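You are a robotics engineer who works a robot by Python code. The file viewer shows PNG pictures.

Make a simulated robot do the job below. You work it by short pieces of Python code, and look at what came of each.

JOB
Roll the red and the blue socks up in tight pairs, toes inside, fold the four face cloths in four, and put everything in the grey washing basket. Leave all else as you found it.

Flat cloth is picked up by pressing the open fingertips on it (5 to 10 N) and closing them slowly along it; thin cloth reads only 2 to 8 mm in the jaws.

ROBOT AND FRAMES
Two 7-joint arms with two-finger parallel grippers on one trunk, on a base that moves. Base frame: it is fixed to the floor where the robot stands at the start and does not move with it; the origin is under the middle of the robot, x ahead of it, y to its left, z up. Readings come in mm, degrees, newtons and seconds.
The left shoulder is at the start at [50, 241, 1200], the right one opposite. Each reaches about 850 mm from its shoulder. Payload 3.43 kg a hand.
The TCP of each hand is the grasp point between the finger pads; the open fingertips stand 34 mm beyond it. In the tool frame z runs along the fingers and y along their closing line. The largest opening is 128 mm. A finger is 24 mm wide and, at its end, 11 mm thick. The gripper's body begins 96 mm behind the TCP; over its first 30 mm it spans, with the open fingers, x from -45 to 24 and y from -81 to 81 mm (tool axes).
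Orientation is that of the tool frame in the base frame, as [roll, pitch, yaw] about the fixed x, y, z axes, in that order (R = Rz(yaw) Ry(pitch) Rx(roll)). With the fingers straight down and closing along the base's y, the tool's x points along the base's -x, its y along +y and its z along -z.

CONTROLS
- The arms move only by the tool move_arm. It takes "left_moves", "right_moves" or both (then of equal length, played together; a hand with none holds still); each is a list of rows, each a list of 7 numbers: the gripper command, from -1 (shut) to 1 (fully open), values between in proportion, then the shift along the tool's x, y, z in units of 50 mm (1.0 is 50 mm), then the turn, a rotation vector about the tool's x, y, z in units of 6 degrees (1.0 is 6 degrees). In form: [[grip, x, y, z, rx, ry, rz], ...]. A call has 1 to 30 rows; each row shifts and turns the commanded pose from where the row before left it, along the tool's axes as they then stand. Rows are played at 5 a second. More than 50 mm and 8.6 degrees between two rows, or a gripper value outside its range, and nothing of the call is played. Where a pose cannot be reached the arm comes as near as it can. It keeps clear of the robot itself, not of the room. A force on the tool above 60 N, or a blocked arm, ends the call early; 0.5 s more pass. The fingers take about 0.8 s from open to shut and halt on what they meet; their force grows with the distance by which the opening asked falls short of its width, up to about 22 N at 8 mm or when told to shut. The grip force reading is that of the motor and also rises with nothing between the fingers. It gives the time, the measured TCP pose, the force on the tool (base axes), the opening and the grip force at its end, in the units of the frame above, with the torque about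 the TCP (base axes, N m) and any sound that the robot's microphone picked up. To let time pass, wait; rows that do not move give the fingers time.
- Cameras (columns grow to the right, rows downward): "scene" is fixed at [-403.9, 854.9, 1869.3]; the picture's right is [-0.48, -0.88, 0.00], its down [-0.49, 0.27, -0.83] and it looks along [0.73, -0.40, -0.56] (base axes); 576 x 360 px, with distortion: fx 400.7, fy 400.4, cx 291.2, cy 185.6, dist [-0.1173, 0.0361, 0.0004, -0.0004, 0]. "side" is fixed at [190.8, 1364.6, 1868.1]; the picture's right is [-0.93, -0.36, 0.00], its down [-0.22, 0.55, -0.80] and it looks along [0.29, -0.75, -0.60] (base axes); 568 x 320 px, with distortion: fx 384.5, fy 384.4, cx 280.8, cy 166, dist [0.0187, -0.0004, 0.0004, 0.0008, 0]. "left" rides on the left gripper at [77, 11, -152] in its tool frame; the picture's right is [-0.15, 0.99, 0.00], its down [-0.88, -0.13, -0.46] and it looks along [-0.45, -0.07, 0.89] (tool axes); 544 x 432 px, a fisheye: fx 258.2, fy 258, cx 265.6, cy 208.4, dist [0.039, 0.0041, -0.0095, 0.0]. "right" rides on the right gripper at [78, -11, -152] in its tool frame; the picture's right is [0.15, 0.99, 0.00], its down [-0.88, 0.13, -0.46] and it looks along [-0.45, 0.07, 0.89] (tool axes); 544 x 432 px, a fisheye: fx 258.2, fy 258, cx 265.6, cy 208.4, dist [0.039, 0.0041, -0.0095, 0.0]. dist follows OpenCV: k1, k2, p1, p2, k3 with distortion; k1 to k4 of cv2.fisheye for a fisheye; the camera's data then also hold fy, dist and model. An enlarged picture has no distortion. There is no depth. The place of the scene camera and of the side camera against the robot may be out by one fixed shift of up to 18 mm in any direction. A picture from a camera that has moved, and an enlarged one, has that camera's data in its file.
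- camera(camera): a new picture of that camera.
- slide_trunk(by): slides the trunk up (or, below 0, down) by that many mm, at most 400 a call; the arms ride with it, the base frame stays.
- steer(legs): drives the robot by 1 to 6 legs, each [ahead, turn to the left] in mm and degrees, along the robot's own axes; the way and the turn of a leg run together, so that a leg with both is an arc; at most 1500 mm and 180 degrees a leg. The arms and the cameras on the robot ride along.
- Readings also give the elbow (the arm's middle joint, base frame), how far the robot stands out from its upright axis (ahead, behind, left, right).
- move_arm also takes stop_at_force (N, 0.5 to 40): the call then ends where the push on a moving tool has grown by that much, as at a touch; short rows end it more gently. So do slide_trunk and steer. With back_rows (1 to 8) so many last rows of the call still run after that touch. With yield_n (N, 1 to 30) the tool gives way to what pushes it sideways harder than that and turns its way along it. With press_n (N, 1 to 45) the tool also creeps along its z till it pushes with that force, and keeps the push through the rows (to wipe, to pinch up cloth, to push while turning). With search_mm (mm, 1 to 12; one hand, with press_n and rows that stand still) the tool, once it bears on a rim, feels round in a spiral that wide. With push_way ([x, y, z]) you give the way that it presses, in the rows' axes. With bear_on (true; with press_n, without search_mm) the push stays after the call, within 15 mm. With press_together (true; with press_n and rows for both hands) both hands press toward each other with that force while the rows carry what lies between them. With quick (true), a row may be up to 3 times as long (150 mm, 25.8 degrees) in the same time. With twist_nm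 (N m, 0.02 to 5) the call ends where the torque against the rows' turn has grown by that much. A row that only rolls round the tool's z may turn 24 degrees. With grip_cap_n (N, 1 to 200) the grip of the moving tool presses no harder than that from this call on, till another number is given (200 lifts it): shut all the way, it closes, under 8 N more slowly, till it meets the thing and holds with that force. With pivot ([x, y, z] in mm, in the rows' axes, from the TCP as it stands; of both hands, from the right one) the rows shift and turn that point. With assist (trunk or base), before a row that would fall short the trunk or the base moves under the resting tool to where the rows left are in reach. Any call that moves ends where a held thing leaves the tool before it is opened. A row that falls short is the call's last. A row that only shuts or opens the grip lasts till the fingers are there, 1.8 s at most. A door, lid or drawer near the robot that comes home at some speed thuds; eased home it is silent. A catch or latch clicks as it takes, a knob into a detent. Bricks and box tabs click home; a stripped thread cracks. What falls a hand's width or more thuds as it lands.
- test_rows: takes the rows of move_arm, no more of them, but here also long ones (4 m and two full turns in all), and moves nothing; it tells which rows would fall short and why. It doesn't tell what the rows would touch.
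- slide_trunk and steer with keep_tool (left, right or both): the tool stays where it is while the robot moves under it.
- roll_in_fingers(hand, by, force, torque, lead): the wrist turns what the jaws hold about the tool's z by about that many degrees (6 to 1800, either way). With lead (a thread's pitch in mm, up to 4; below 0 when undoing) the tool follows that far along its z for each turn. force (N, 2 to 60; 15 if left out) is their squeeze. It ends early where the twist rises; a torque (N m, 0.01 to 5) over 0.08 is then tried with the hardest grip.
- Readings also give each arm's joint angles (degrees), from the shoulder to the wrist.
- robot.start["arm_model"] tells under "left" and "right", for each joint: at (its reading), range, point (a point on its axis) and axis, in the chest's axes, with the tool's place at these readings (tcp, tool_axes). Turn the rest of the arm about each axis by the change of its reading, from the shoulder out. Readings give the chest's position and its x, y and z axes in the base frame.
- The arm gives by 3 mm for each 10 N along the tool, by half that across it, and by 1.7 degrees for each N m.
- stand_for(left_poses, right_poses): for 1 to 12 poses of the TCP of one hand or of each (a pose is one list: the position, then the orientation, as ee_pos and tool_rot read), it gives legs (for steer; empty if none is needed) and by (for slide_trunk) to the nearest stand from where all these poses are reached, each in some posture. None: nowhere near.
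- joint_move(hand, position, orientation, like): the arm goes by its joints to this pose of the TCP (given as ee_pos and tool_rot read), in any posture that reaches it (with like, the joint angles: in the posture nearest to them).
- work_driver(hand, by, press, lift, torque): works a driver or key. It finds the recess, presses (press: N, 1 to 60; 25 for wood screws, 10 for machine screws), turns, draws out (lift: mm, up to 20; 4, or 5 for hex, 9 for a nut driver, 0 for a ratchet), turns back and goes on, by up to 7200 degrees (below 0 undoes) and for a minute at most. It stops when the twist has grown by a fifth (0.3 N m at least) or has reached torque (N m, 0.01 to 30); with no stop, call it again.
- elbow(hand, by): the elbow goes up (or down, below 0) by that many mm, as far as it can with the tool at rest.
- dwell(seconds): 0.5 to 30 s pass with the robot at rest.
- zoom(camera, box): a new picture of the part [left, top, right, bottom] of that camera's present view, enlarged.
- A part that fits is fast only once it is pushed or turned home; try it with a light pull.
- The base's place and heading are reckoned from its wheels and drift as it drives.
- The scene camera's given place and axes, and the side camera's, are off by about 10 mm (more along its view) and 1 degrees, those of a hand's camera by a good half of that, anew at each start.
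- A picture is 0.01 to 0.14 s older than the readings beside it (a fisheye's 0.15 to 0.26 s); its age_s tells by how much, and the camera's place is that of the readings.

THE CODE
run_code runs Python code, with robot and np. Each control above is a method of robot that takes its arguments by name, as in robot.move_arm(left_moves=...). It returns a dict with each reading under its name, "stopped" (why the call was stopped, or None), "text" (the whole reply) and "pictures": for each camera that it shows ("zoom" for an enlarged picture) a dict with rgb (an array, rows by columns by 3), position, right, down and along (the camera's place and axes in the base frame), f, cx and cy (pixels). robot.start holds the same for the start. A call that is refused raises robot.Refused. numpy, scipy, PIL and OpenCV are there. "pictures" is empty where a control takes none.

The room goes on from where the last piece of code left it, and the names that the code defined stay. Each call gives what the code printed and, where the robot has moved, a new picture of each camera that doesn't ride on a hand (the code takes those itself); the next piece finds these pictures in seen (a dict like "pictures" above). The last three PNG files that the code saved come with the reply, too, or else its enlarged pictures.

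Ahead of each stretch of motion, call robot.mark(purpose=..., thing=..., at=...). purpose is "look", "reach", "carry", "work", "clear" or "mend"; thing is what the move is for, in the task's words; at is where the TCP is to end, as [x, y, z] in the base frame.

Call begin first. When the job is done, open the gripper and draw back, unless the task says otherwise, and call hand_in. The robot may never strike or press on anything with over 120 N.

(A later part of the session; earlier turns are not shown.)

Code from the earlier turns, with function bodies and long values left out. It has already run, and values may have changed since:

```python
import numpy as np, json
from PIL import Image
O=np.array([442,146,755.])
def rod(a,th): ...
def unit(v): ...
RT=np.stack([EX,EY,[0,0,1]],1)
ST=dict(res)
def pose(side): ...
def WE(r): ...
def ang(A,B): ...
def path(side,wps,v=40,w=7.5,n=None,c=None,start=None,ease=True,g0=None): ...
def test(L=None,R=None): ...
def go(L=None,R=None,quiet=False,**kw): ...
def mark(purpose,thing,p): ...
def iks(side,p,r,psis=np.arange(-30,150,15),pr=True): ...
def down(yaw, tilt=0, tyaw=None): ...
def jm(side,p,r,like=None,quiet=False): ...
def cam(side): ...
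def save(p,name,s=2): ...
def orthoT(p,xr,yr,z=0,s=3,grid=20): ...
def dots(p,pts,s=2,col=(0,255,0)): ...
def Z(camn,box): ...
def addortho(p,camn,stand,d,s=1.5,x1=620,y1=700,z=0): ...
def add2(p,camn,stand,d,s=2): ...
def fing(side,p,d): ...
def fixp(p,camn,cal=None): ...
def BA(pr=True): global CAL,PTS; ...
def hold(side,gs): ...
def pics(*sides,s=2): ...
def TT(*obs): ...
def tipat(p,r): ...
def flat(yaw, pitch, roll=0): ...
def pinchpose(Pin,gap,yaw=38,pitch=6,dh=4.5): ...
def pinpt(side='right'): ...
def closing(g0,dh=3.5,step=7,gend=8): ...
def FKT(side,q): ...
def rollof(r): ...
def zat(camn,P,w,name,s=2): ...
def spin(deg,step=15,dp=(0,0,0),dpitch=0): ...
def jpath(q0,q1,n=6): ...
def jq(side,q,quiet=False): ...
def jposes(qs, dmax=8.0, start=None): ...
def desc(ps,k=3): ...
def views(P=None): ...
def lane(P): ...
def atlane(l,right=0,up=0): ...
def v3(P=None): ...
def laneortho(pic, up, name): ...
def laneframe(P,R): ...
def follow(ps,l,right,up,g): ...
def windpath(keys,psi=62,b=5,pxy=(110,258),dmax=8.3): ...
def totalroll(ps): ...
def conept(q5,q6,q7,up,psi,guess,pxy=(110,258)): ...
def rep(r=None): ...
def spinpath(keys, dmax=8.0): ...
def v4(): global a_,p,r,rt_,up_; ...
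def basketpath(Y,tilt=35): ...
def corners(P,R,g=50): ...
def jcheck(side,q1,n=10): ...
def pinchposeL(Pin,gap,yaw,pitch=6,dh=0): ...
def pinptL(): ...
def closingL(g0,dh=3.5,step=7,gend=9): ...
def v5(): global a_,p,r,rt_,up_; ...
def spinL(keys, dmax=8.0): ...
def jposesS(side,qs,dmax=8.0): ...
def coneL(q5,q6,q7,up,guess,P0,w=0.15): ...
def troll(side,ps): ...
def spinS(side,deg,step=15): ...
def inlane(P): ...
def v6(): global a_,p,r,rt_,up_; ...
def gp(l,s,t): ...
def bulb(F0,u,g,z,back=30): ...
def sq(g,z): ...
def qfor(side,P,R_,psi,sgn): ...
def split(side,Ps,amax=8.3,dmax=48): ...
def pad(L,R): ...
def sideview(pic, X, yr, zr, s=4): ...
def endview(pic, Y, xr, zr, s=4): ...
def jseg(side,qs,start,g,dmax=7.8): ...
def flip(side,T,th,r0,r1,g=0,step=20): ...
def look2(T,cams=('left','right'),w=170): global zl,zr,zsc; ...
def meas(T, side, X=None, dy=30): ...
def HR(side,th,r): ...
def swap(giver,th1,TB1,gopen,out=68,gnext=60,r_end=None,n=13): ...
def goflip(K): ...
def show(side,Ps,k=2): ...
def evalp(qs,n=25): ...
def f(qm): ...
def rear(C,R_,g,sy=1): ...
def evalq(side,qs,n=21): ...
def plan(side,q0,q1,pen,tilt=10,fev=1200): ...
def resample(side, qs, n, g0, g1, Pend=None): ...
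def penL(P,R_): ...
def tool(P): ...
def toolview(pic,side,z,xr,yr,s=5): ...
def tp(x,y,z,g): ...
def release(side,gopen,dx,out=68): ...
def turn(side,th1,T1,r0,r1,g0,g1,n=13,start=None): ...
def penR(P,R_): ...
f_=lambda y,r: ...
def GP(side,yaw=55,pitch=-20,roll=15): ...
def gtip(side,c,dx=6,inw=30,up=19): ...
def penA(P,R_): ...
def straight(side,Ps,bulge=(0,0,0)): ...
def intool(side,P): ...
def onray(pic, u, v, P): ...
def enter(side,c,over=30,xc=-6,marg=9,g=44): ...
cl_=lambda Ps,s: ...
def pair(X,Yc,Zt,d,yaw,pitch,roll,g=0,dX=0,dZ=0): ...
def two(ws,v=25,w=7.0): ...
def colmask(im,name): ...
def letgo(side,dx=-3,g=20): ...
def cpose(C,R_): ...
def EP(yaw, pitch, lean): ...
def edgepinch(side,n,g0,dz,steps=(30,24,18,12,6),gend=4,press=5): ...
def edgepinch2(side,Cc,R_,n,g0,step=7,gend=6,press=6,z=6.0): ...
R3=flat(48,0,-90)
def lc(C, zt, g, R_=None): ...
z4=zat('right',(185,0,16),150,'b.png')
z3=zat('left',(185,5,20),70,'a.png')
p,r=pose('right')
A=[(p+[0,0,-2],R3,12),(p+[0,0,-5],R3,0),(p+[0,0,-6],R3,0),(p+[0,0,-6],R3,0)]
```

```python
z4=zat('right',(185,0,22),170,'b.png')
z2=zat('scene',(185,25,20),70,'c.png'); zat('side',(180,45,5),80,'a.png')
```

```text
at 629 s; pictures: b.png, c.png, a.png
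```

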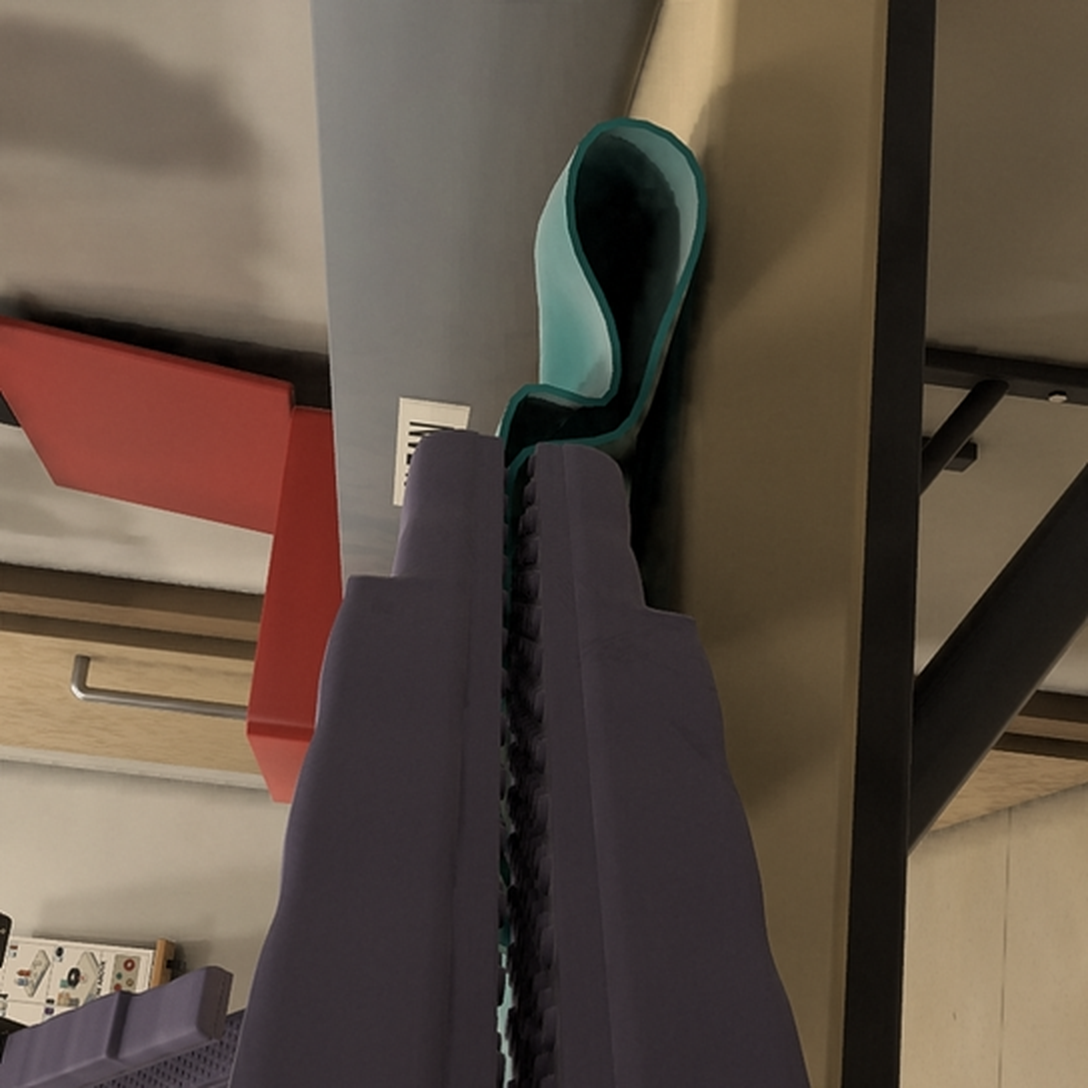

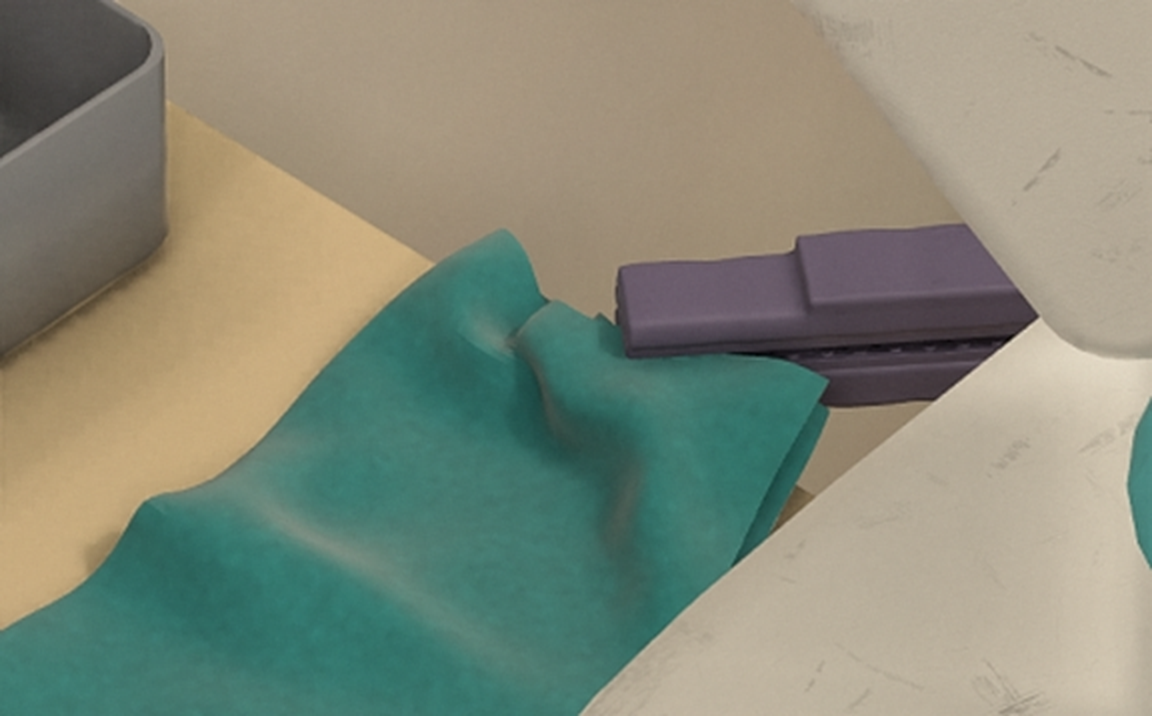

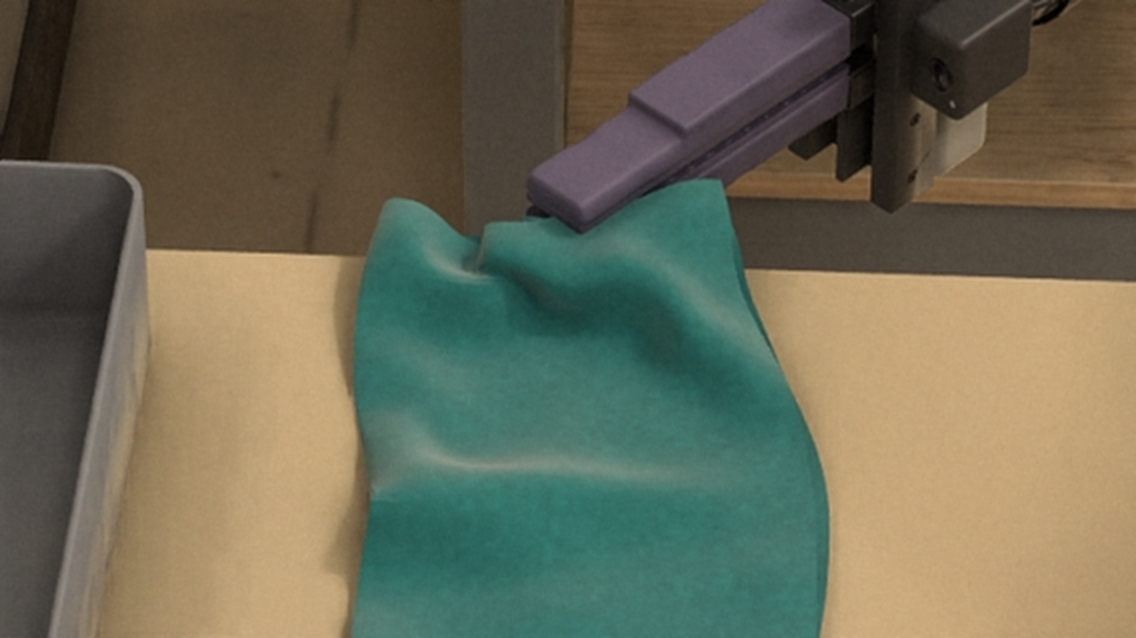

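```python
p,r=pose('right')
A=path('right',[(p+[-13,-18,-2],R3,0),(p+[-24,-38,-17],R3,0)],v=11)
pe=A[-1][0]
A+=[(pe+[0,0,-1],R3,14),(pe+[0,0,-5],R3,34),(pe+[0,0,-9],R3,48),(pe+[0,0,-9],R3,48)]
r_=go(R=A)
z4=zat('right',(170,-25,5),190,'b.png')
z2=zat('scene',(175,25,10),80,'c.png'); z3=zat('left',(175,-10,10),90,'a.png')
```

```text
L p [110.4 383.9  94.4] z [ 0.29 -0.72 -0.63] x [0.93 0.38 0.  ] F [-3.   0.5  0.8] gap 20.1 gf 0.1 q [ 110.   44. -144.  122.  -28.   -5.   23.]
R p [143.  -57.   -0.1] z [0.67 0.74 0.  ] x [ 0.74 -0.67  0.  ] F [ 4.4 -1.9 -3.4] gap 48.3 gf 0.1 q [ 22.  64. -73.  62.  28.  69. -58.]
t 631.7 stopped None chestz 1130.5 {}
at 632 s; pictures: scene, side, b.png, c.png, a.png
```

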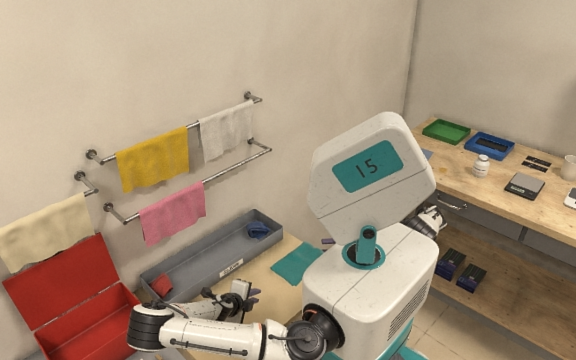

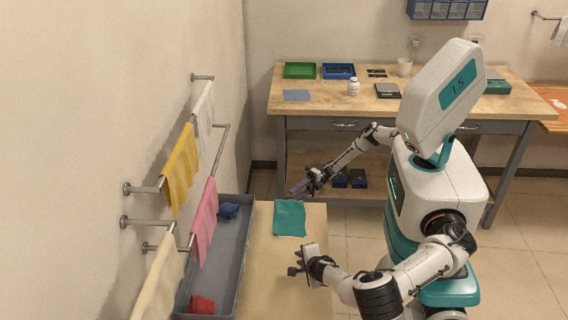

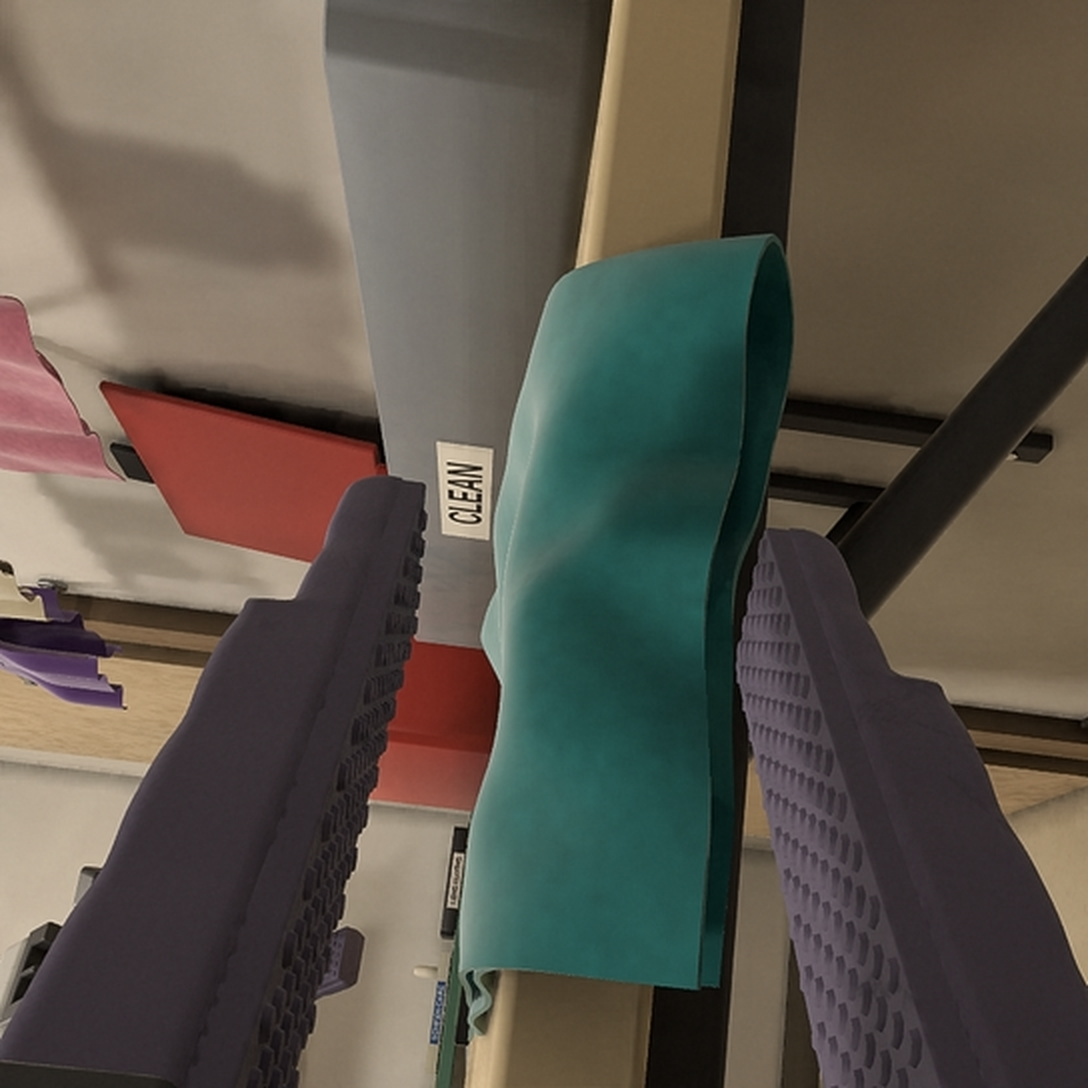

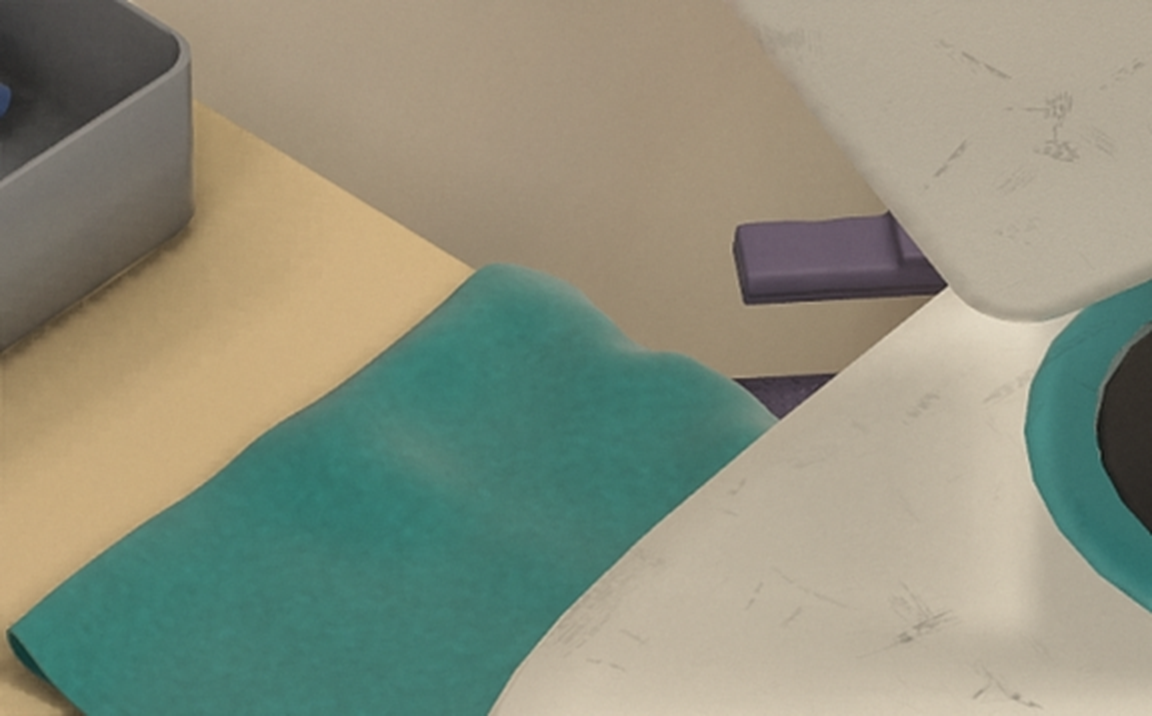

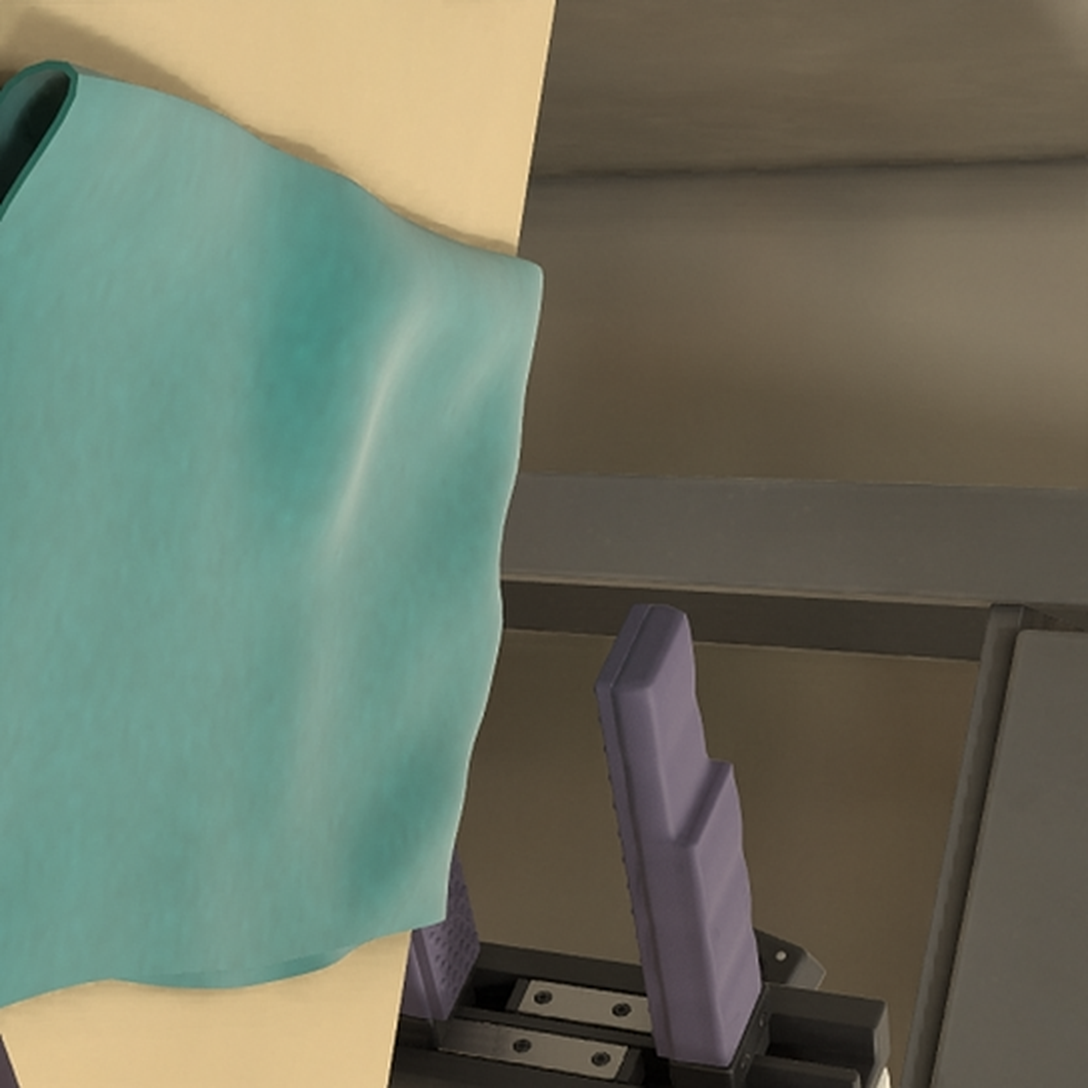

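```python
def sv(im,name): (im if isinstance(im,Image.Image) else Image.fromarray(im)).save(name)
def rayT(pic,u,v):
    o=np.array(pic['position'],float); f=pic['f']; uu,vv=(u+.5)/2-.5,(v+.5)/2-.5
    d=unit(np.array(pic['right'])*(uu-pic['cx'])/f+np.array(pic['down'])*(vv-pic['cy'])/f+np.array(pic['along']))
    return RT.T@(o-O),RT.T@d
def hit(pic,u,v,ax,val):
    o,d=rayT(pic,u,v); return (o+d*(val-o[ax])/d[ax]).round(1)
pl_=fixp(cam('left'),'left'); sv(orthoT(pl_,(60,300),(-60,260),z=7,s=3),'a.png')
for Y in (-15,-25,-35):
    print(Y,'near top',hit(z4,699,988,1,Y),'near bot',hit(z4,719,986,1,Y),'far',hit(z4,772,236,1,Y),'mid top',hit(z4,708,600,1,Y),'mid bot',hit(z4,736,600,1,Y))
print('near at table edge',hit(z4,500,970,1,0), 'far at table edge',hit(z4,578,268,1,0))
```

```text
-15 near top [109.7 -15.  -23.7] near bot [110.4 -15.  -26.7] far [238.2 -15.  -26. ] mid top [170.4 -15.  -20.1] mid bot [171.  -15.  -24.7]
-25 near top [109.4 -25.  -21.9] near bot [110.  -25.  -24.8] far [231.6 -25.  -24.2] mid top [167.1 -25.  -18.6] mid bot [167.7 -25.  -22.9]
-35 near top [109.1 -35.  -20.2] near bot [109.7 -35.  -22.9] far [224.9 -35.  -22.3] mid top [163.8 -35.  -17. ] mid bot [164.3 -35.  -21.1]
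near at table edge [109.6   0.    5.8] far at table edge [235.7   0.    6.6]
at 632 s; pictures: a.png
```

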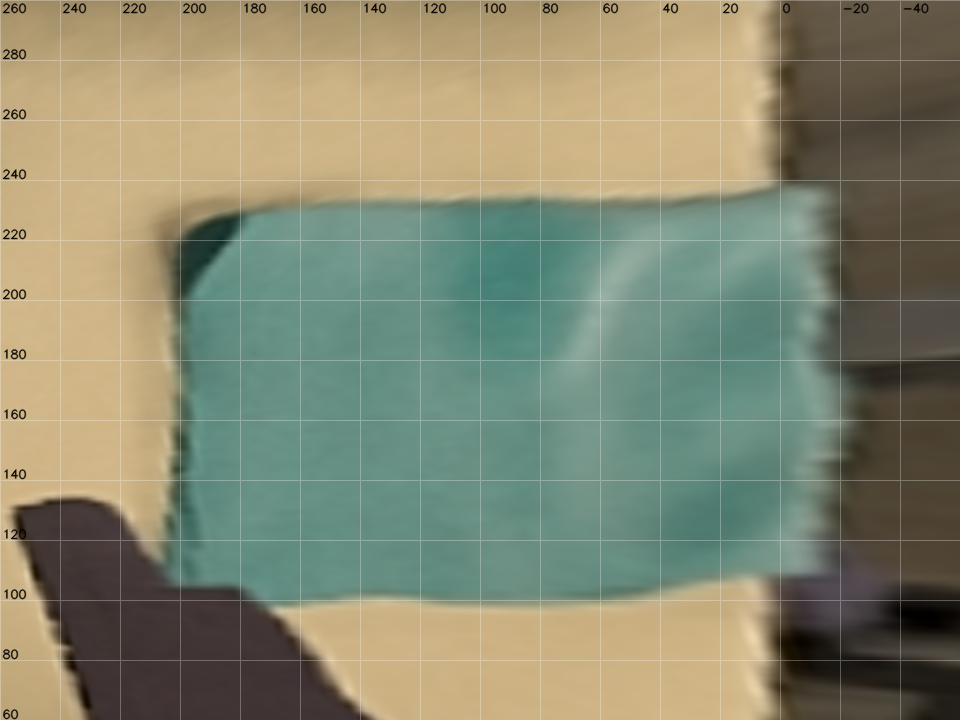

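```python
mark('reach','teal face cloth',lc((172,-20),8,18)[0])
A=path('right',[lc((161,-19),-31,54),lc((171,-5),-30,54),lc((172,-5.5),-20,46),lc((172,-12),-5,32),lc((172,-19),8,20)],v=11)
r_=go(R=A)
z4=zat('right',(175,-30,10),190,'b.png')
z2=zat('scene',(175,5,10),70,'c.png'); z3=zat('side',(175,-10,10),70,'a.png')
```

```text
L p [110.4 383.9  94.4] z [ 0.29 -0.72 -0.63] x [0.93 0.38 0.  ] F [-3.2  0.6  0.7] gap 20.1 gf 0.1 q [ 110.   44. -144.  122.  -28.   -5.   23.]
R p [158.1 -52.5  17.5] z [0.67 0.74 0.  ] x [ 0.74 -0.67  0.  ] F [ 4.7 -0.5 -4.2] gap 20.1 gf 0.0 q [ 24.  66. -72.  65.  27.  65. -57.]
t 634.0 stopped None chestz 1130.5 {}
at 634 s; pictures: scene, side, b.png, c.png, a.png
```

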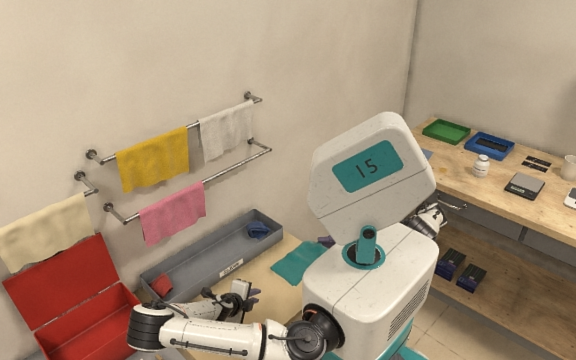

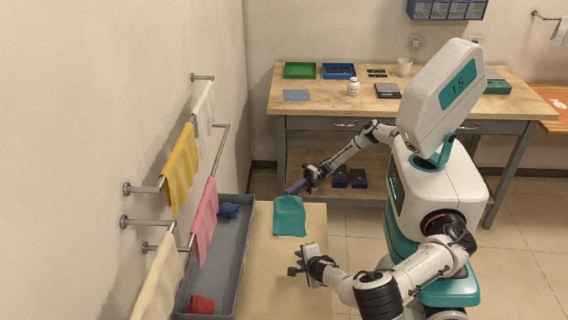

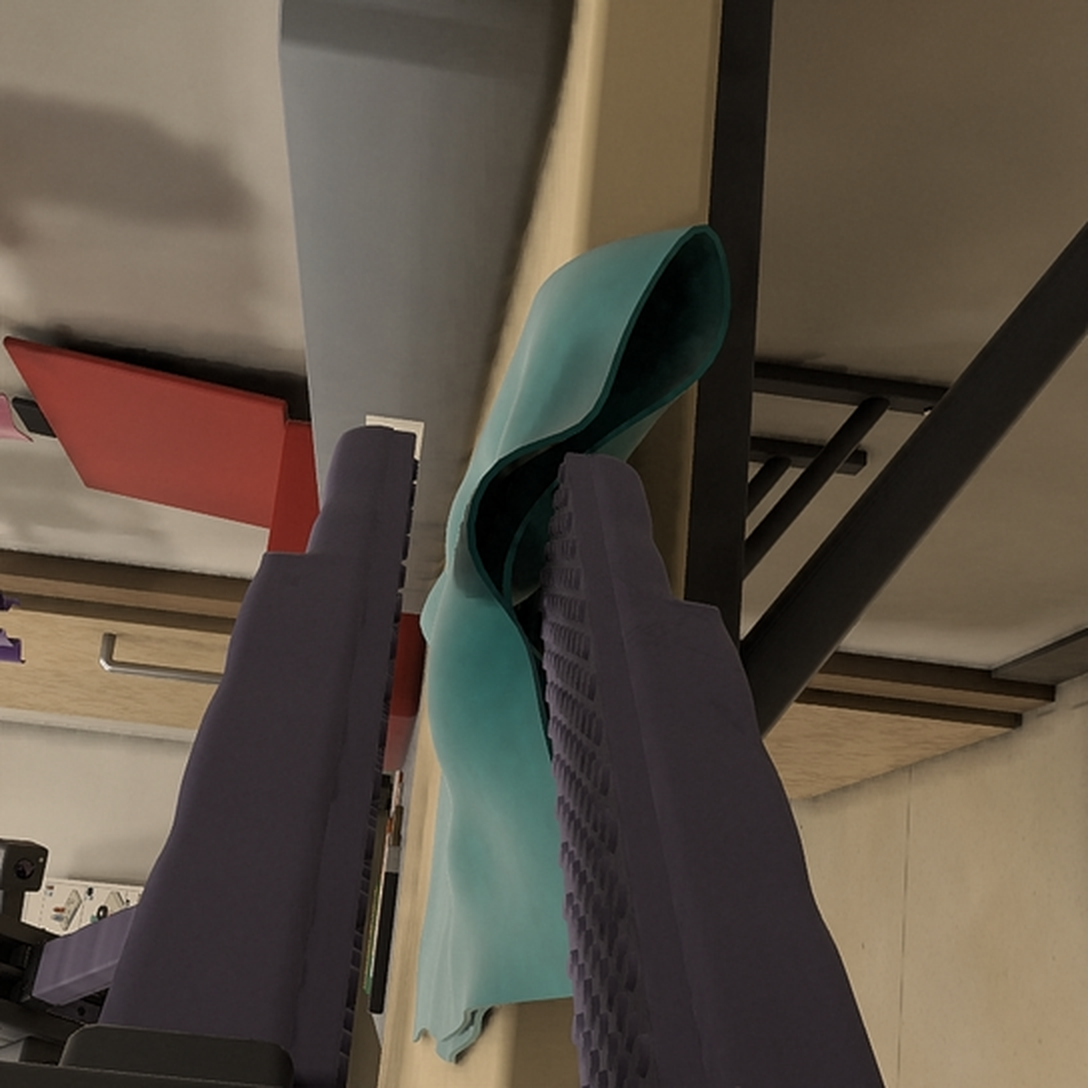

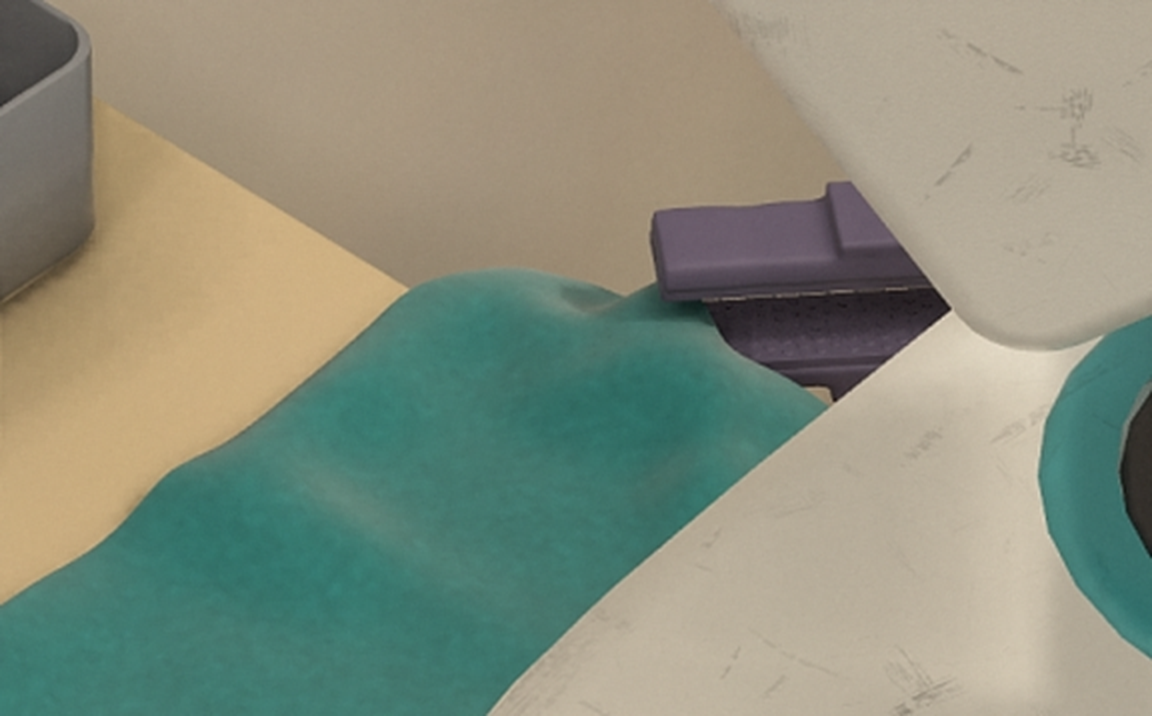

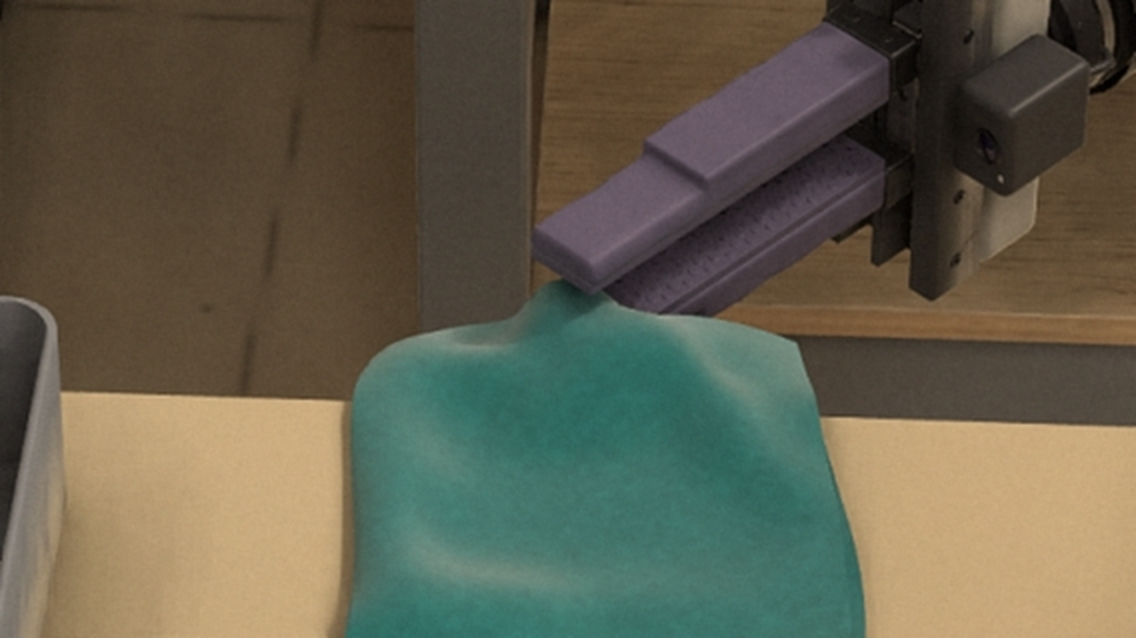

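```python
p,r=pose('right')
A=[(p+[0,1,-1],R3,8),(p+[0,1,-2],R3,0),(p+[0,1,-2],R3,0),(p+[0,1,-2],R3,0)]
r_=go(R=A)
z4=zat('right',(175,-30,14),190,'b.png')
z2=zat('scene',(175,5,10),70,'c.png'); z3=zat('side',(175,-10,10),70,'a.png')
```

```text
L p [110.4 383.9  94.4] z [ 0.29 -0.72 -0.63] x [0.93 0.38 0.  ] F [-2.8  0.6  0.7] gap 20.1 gf 0.0 q [ 110.   44. -144.  122.  -28.   -5.   23.]
R p [158.5 -51.2  15.9] z [0.67 0.74 0.  ] x [ 0.74 -0.67  0.  ] F [ 4.5  0.1 -2.9] gap 2.7 gf 21.8 q [ 24.  66. -72.  65.  27.  65. -57.]
t 635.3 stopped None chestz 1130.5 {}
at 635 s; pictures: scene, side, b.png, c.png, a.png
```

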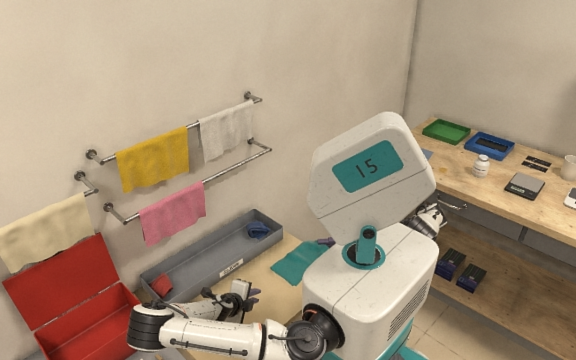

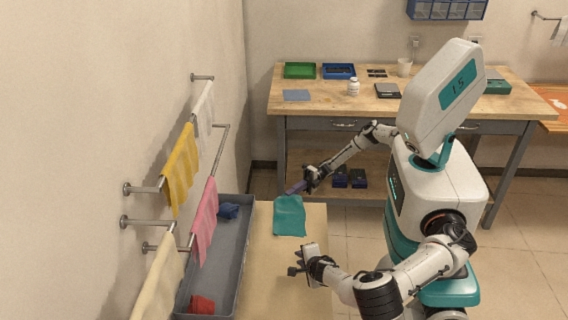

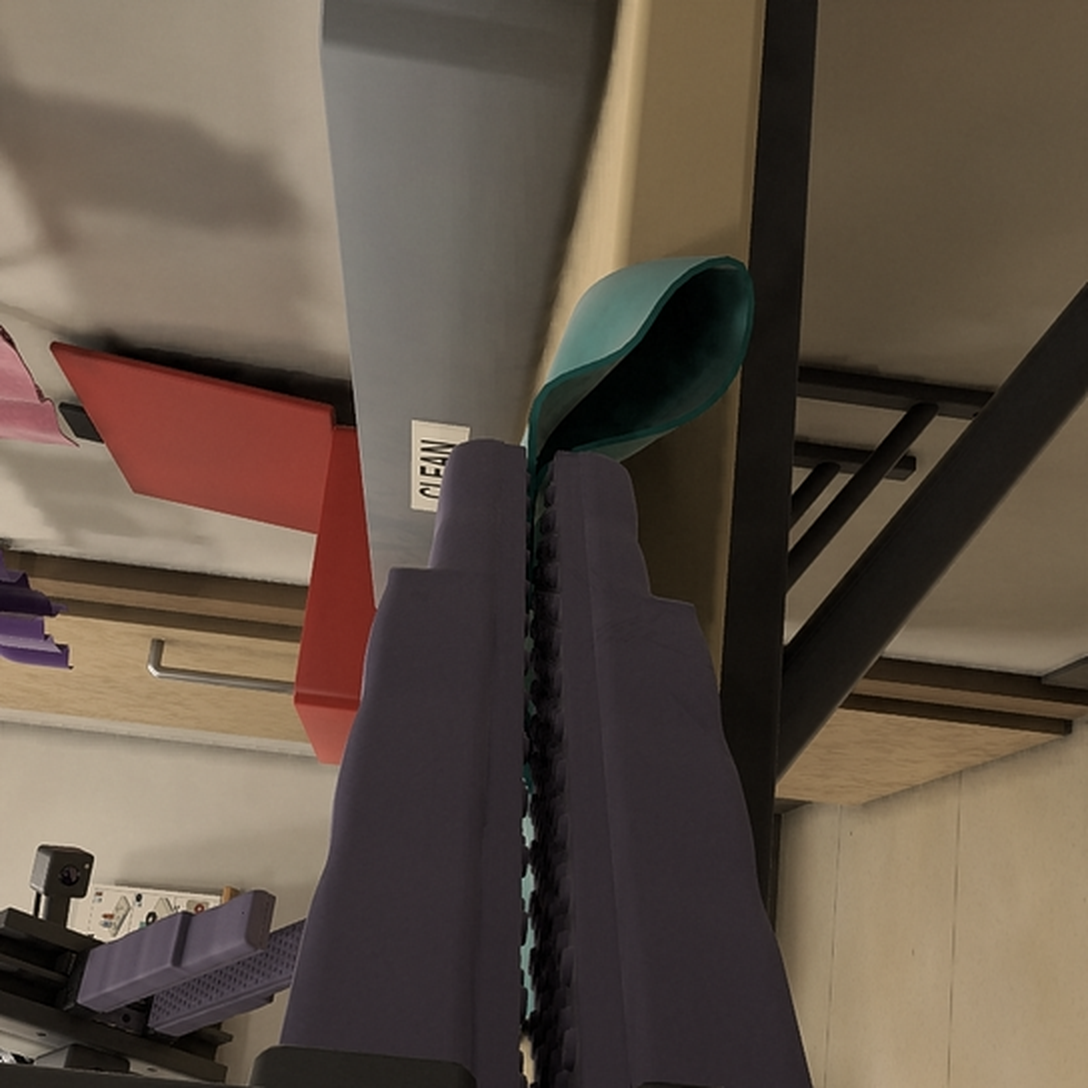

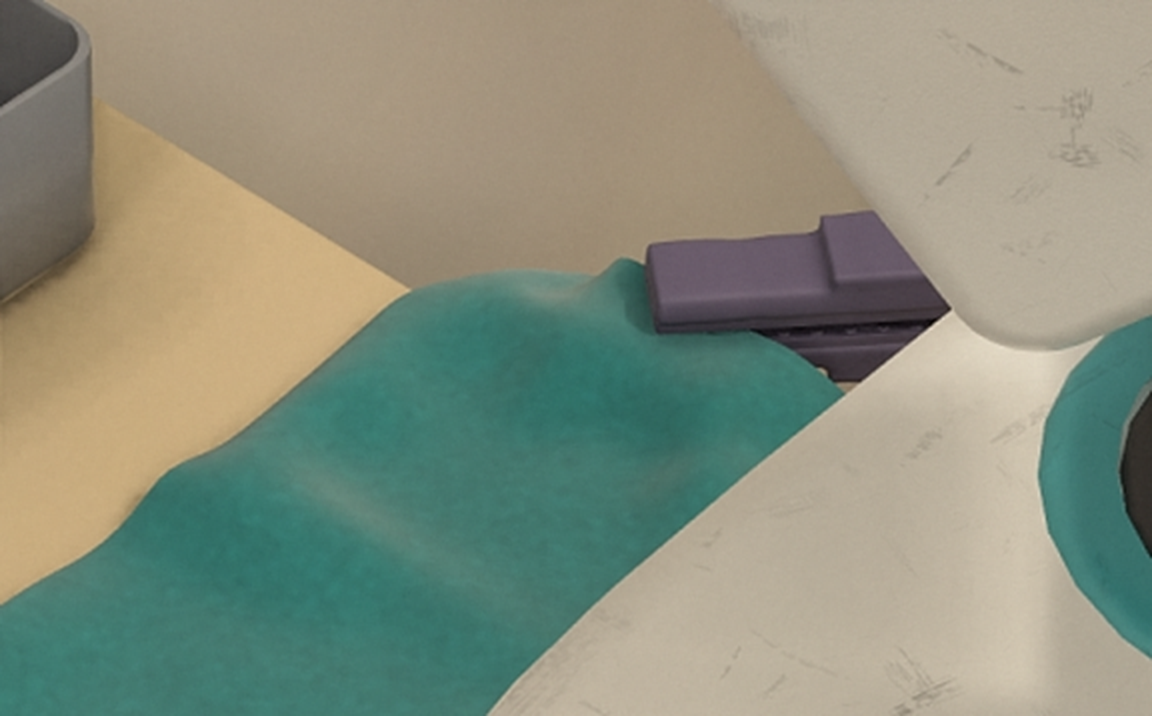

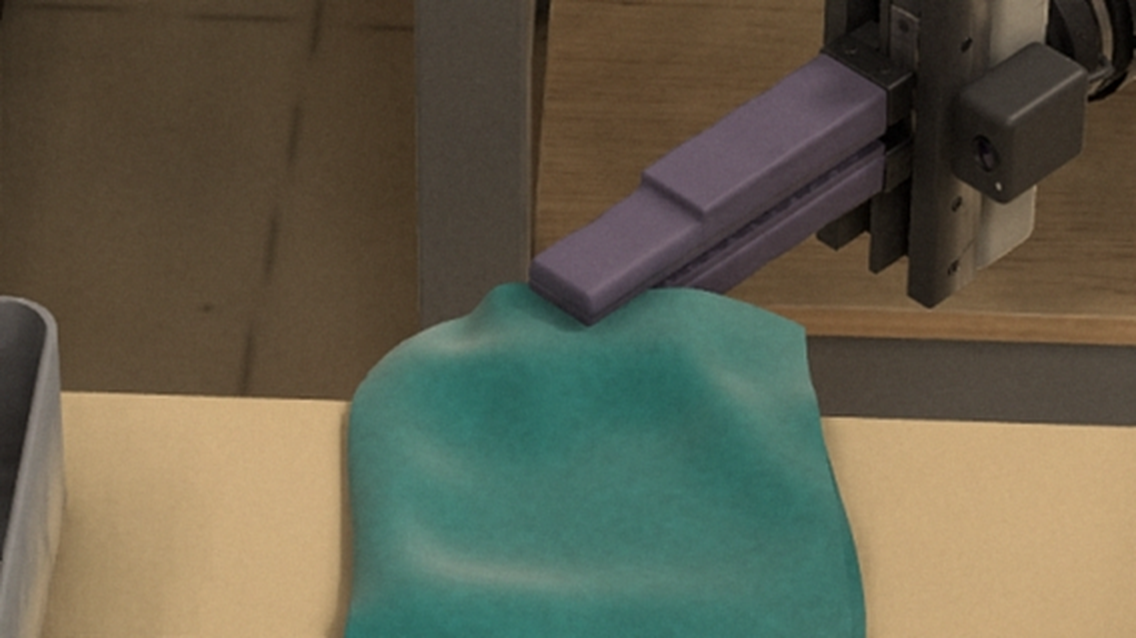

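```python
def RX(th,yaw=48): return rod([1,0,0],np.radians(-th))@flat(yaw,0,-90)
print(ang(RX(90),flat(0,48,0)))
def CW(X,Y,Z_,th,g=0,yaw=48): R_=RX(th,yaw); return (cpose([X,Y,Z_],R_),R_,g)
wp=[CW(172,-6,70,22),CW(172,40,152,52),CW(174,110,220,77),CW(190,158,272,88),CW(225,168,305,90)]
A=path('right',wp,v=24,w=7); print(len(A)); t=test(R=A)
if 'every row' in t:
    mark('carry','teal face cloth',wp[-1][0]); r_=go(R=A)
    robot.dwell(seconds=0.5)
    z2=zat('scene',(225,168,180),190,'c.png'); z3=zat('side',(225,168,180),190,'a.png'); pl_=fixp(cam('left'),'left'); sv(endview(pl_,168,(110,340),(40,330),s=3),'b.png')
```

```text
5.68885517249589e-15
19
test 19 rows: every row is in reach
L p [110.6 384.   94.2] z [ 0.29 -0.72 -0.63] x [0.93 0.38 0.  ] F [-3.2  0.7  1.4] gap 20.1 gf 0.0 q [ 110.   44. -144.  122.  -28.   -5.   23.]
R p [210.7 167.8 338.5] z [ 0.67  0.   -0.74] x [ 0.74 -0.    0.67] F [ 2.6  0.9 -0.9] gap 2.7 gf 22.2 q [-41. 143.  61. 117. -97.  66.  80.]
t 639.8 stopped None chestz 1131.4 {}
at 642 s; pictures: scene, side, c.png, a.png, b.png
```

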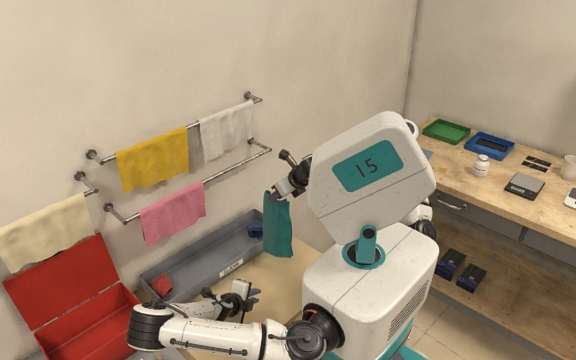

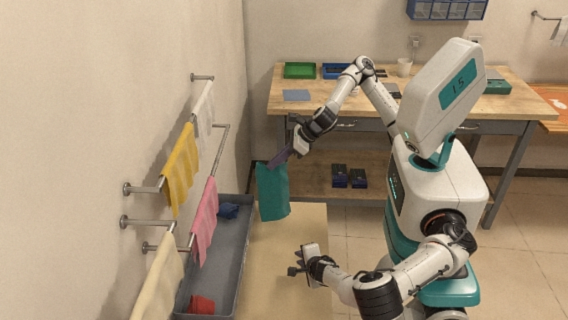

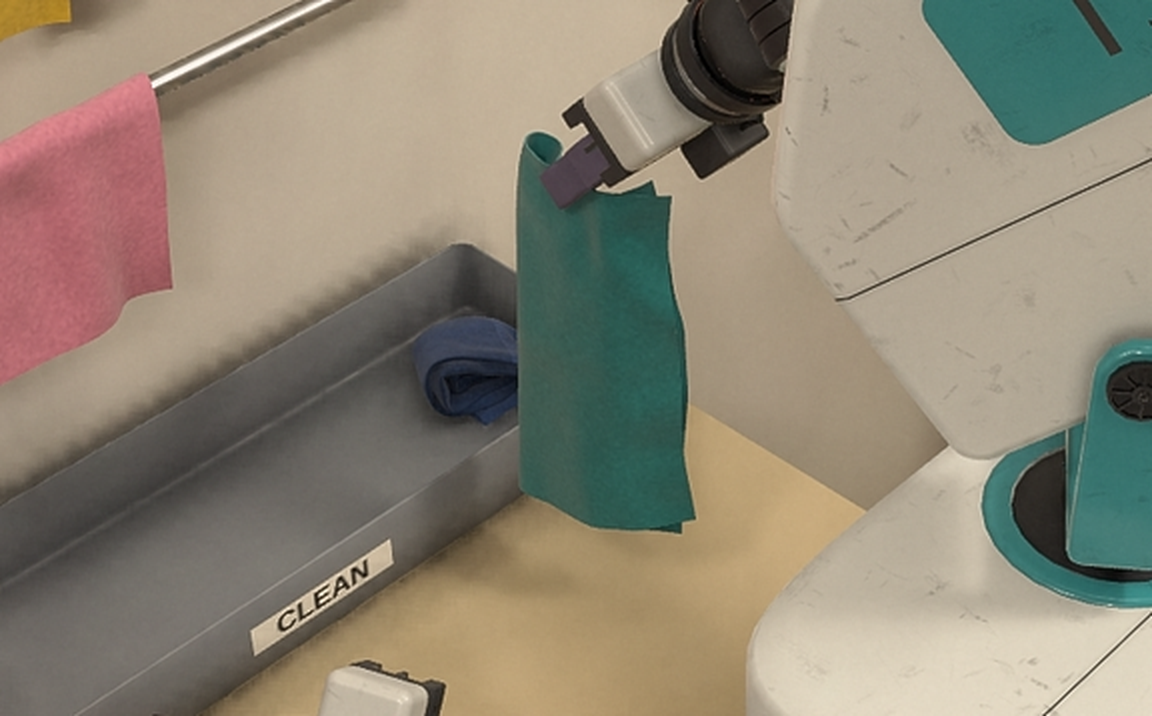

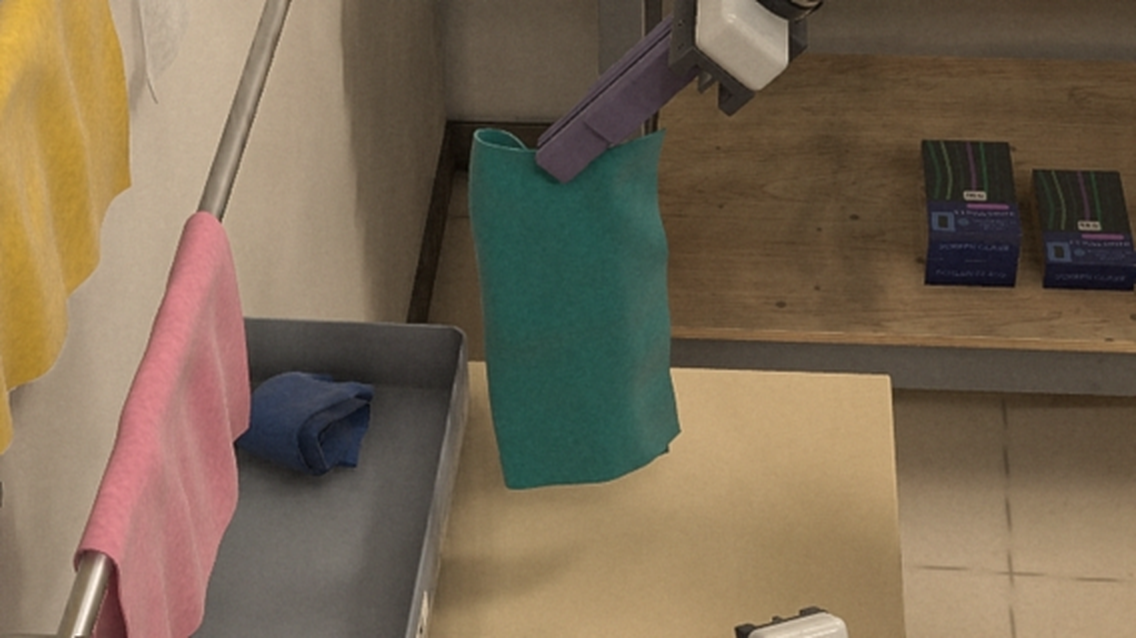

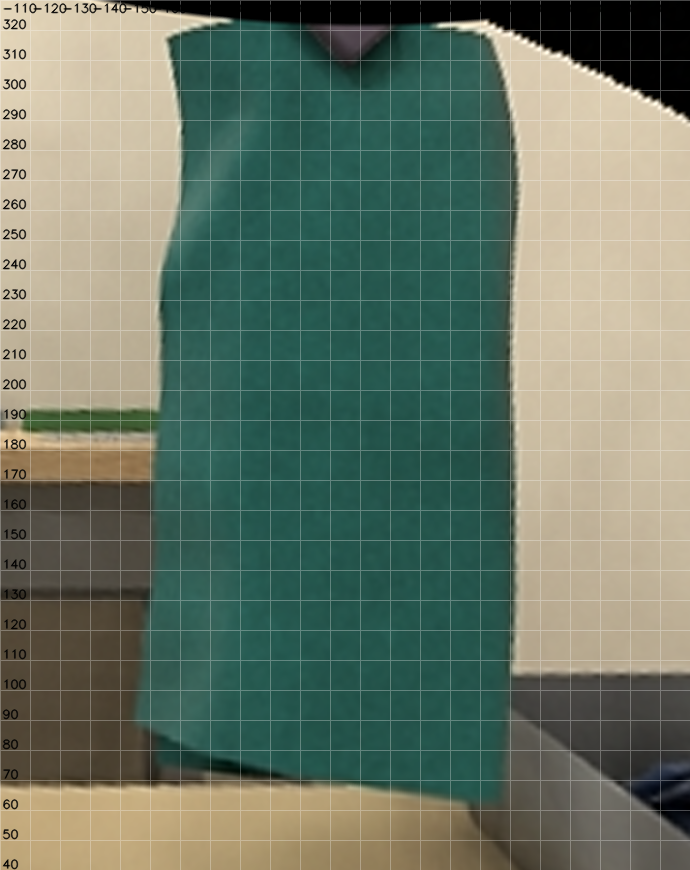

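```python
zl=zat('left',(220,160,90),170,'b.png')
z2=zat('scene',(220,160,90),90,'c.png'); z3=zat('side',(220,160,90),90,'a.png')
print(ST['right_elbow'] if 'right_elbow' in ST else [k for k in ST])
```

```text
[395.0, 28.0, 1318.0]
at 642 s; pictures: b.png, c.png, a.png
```

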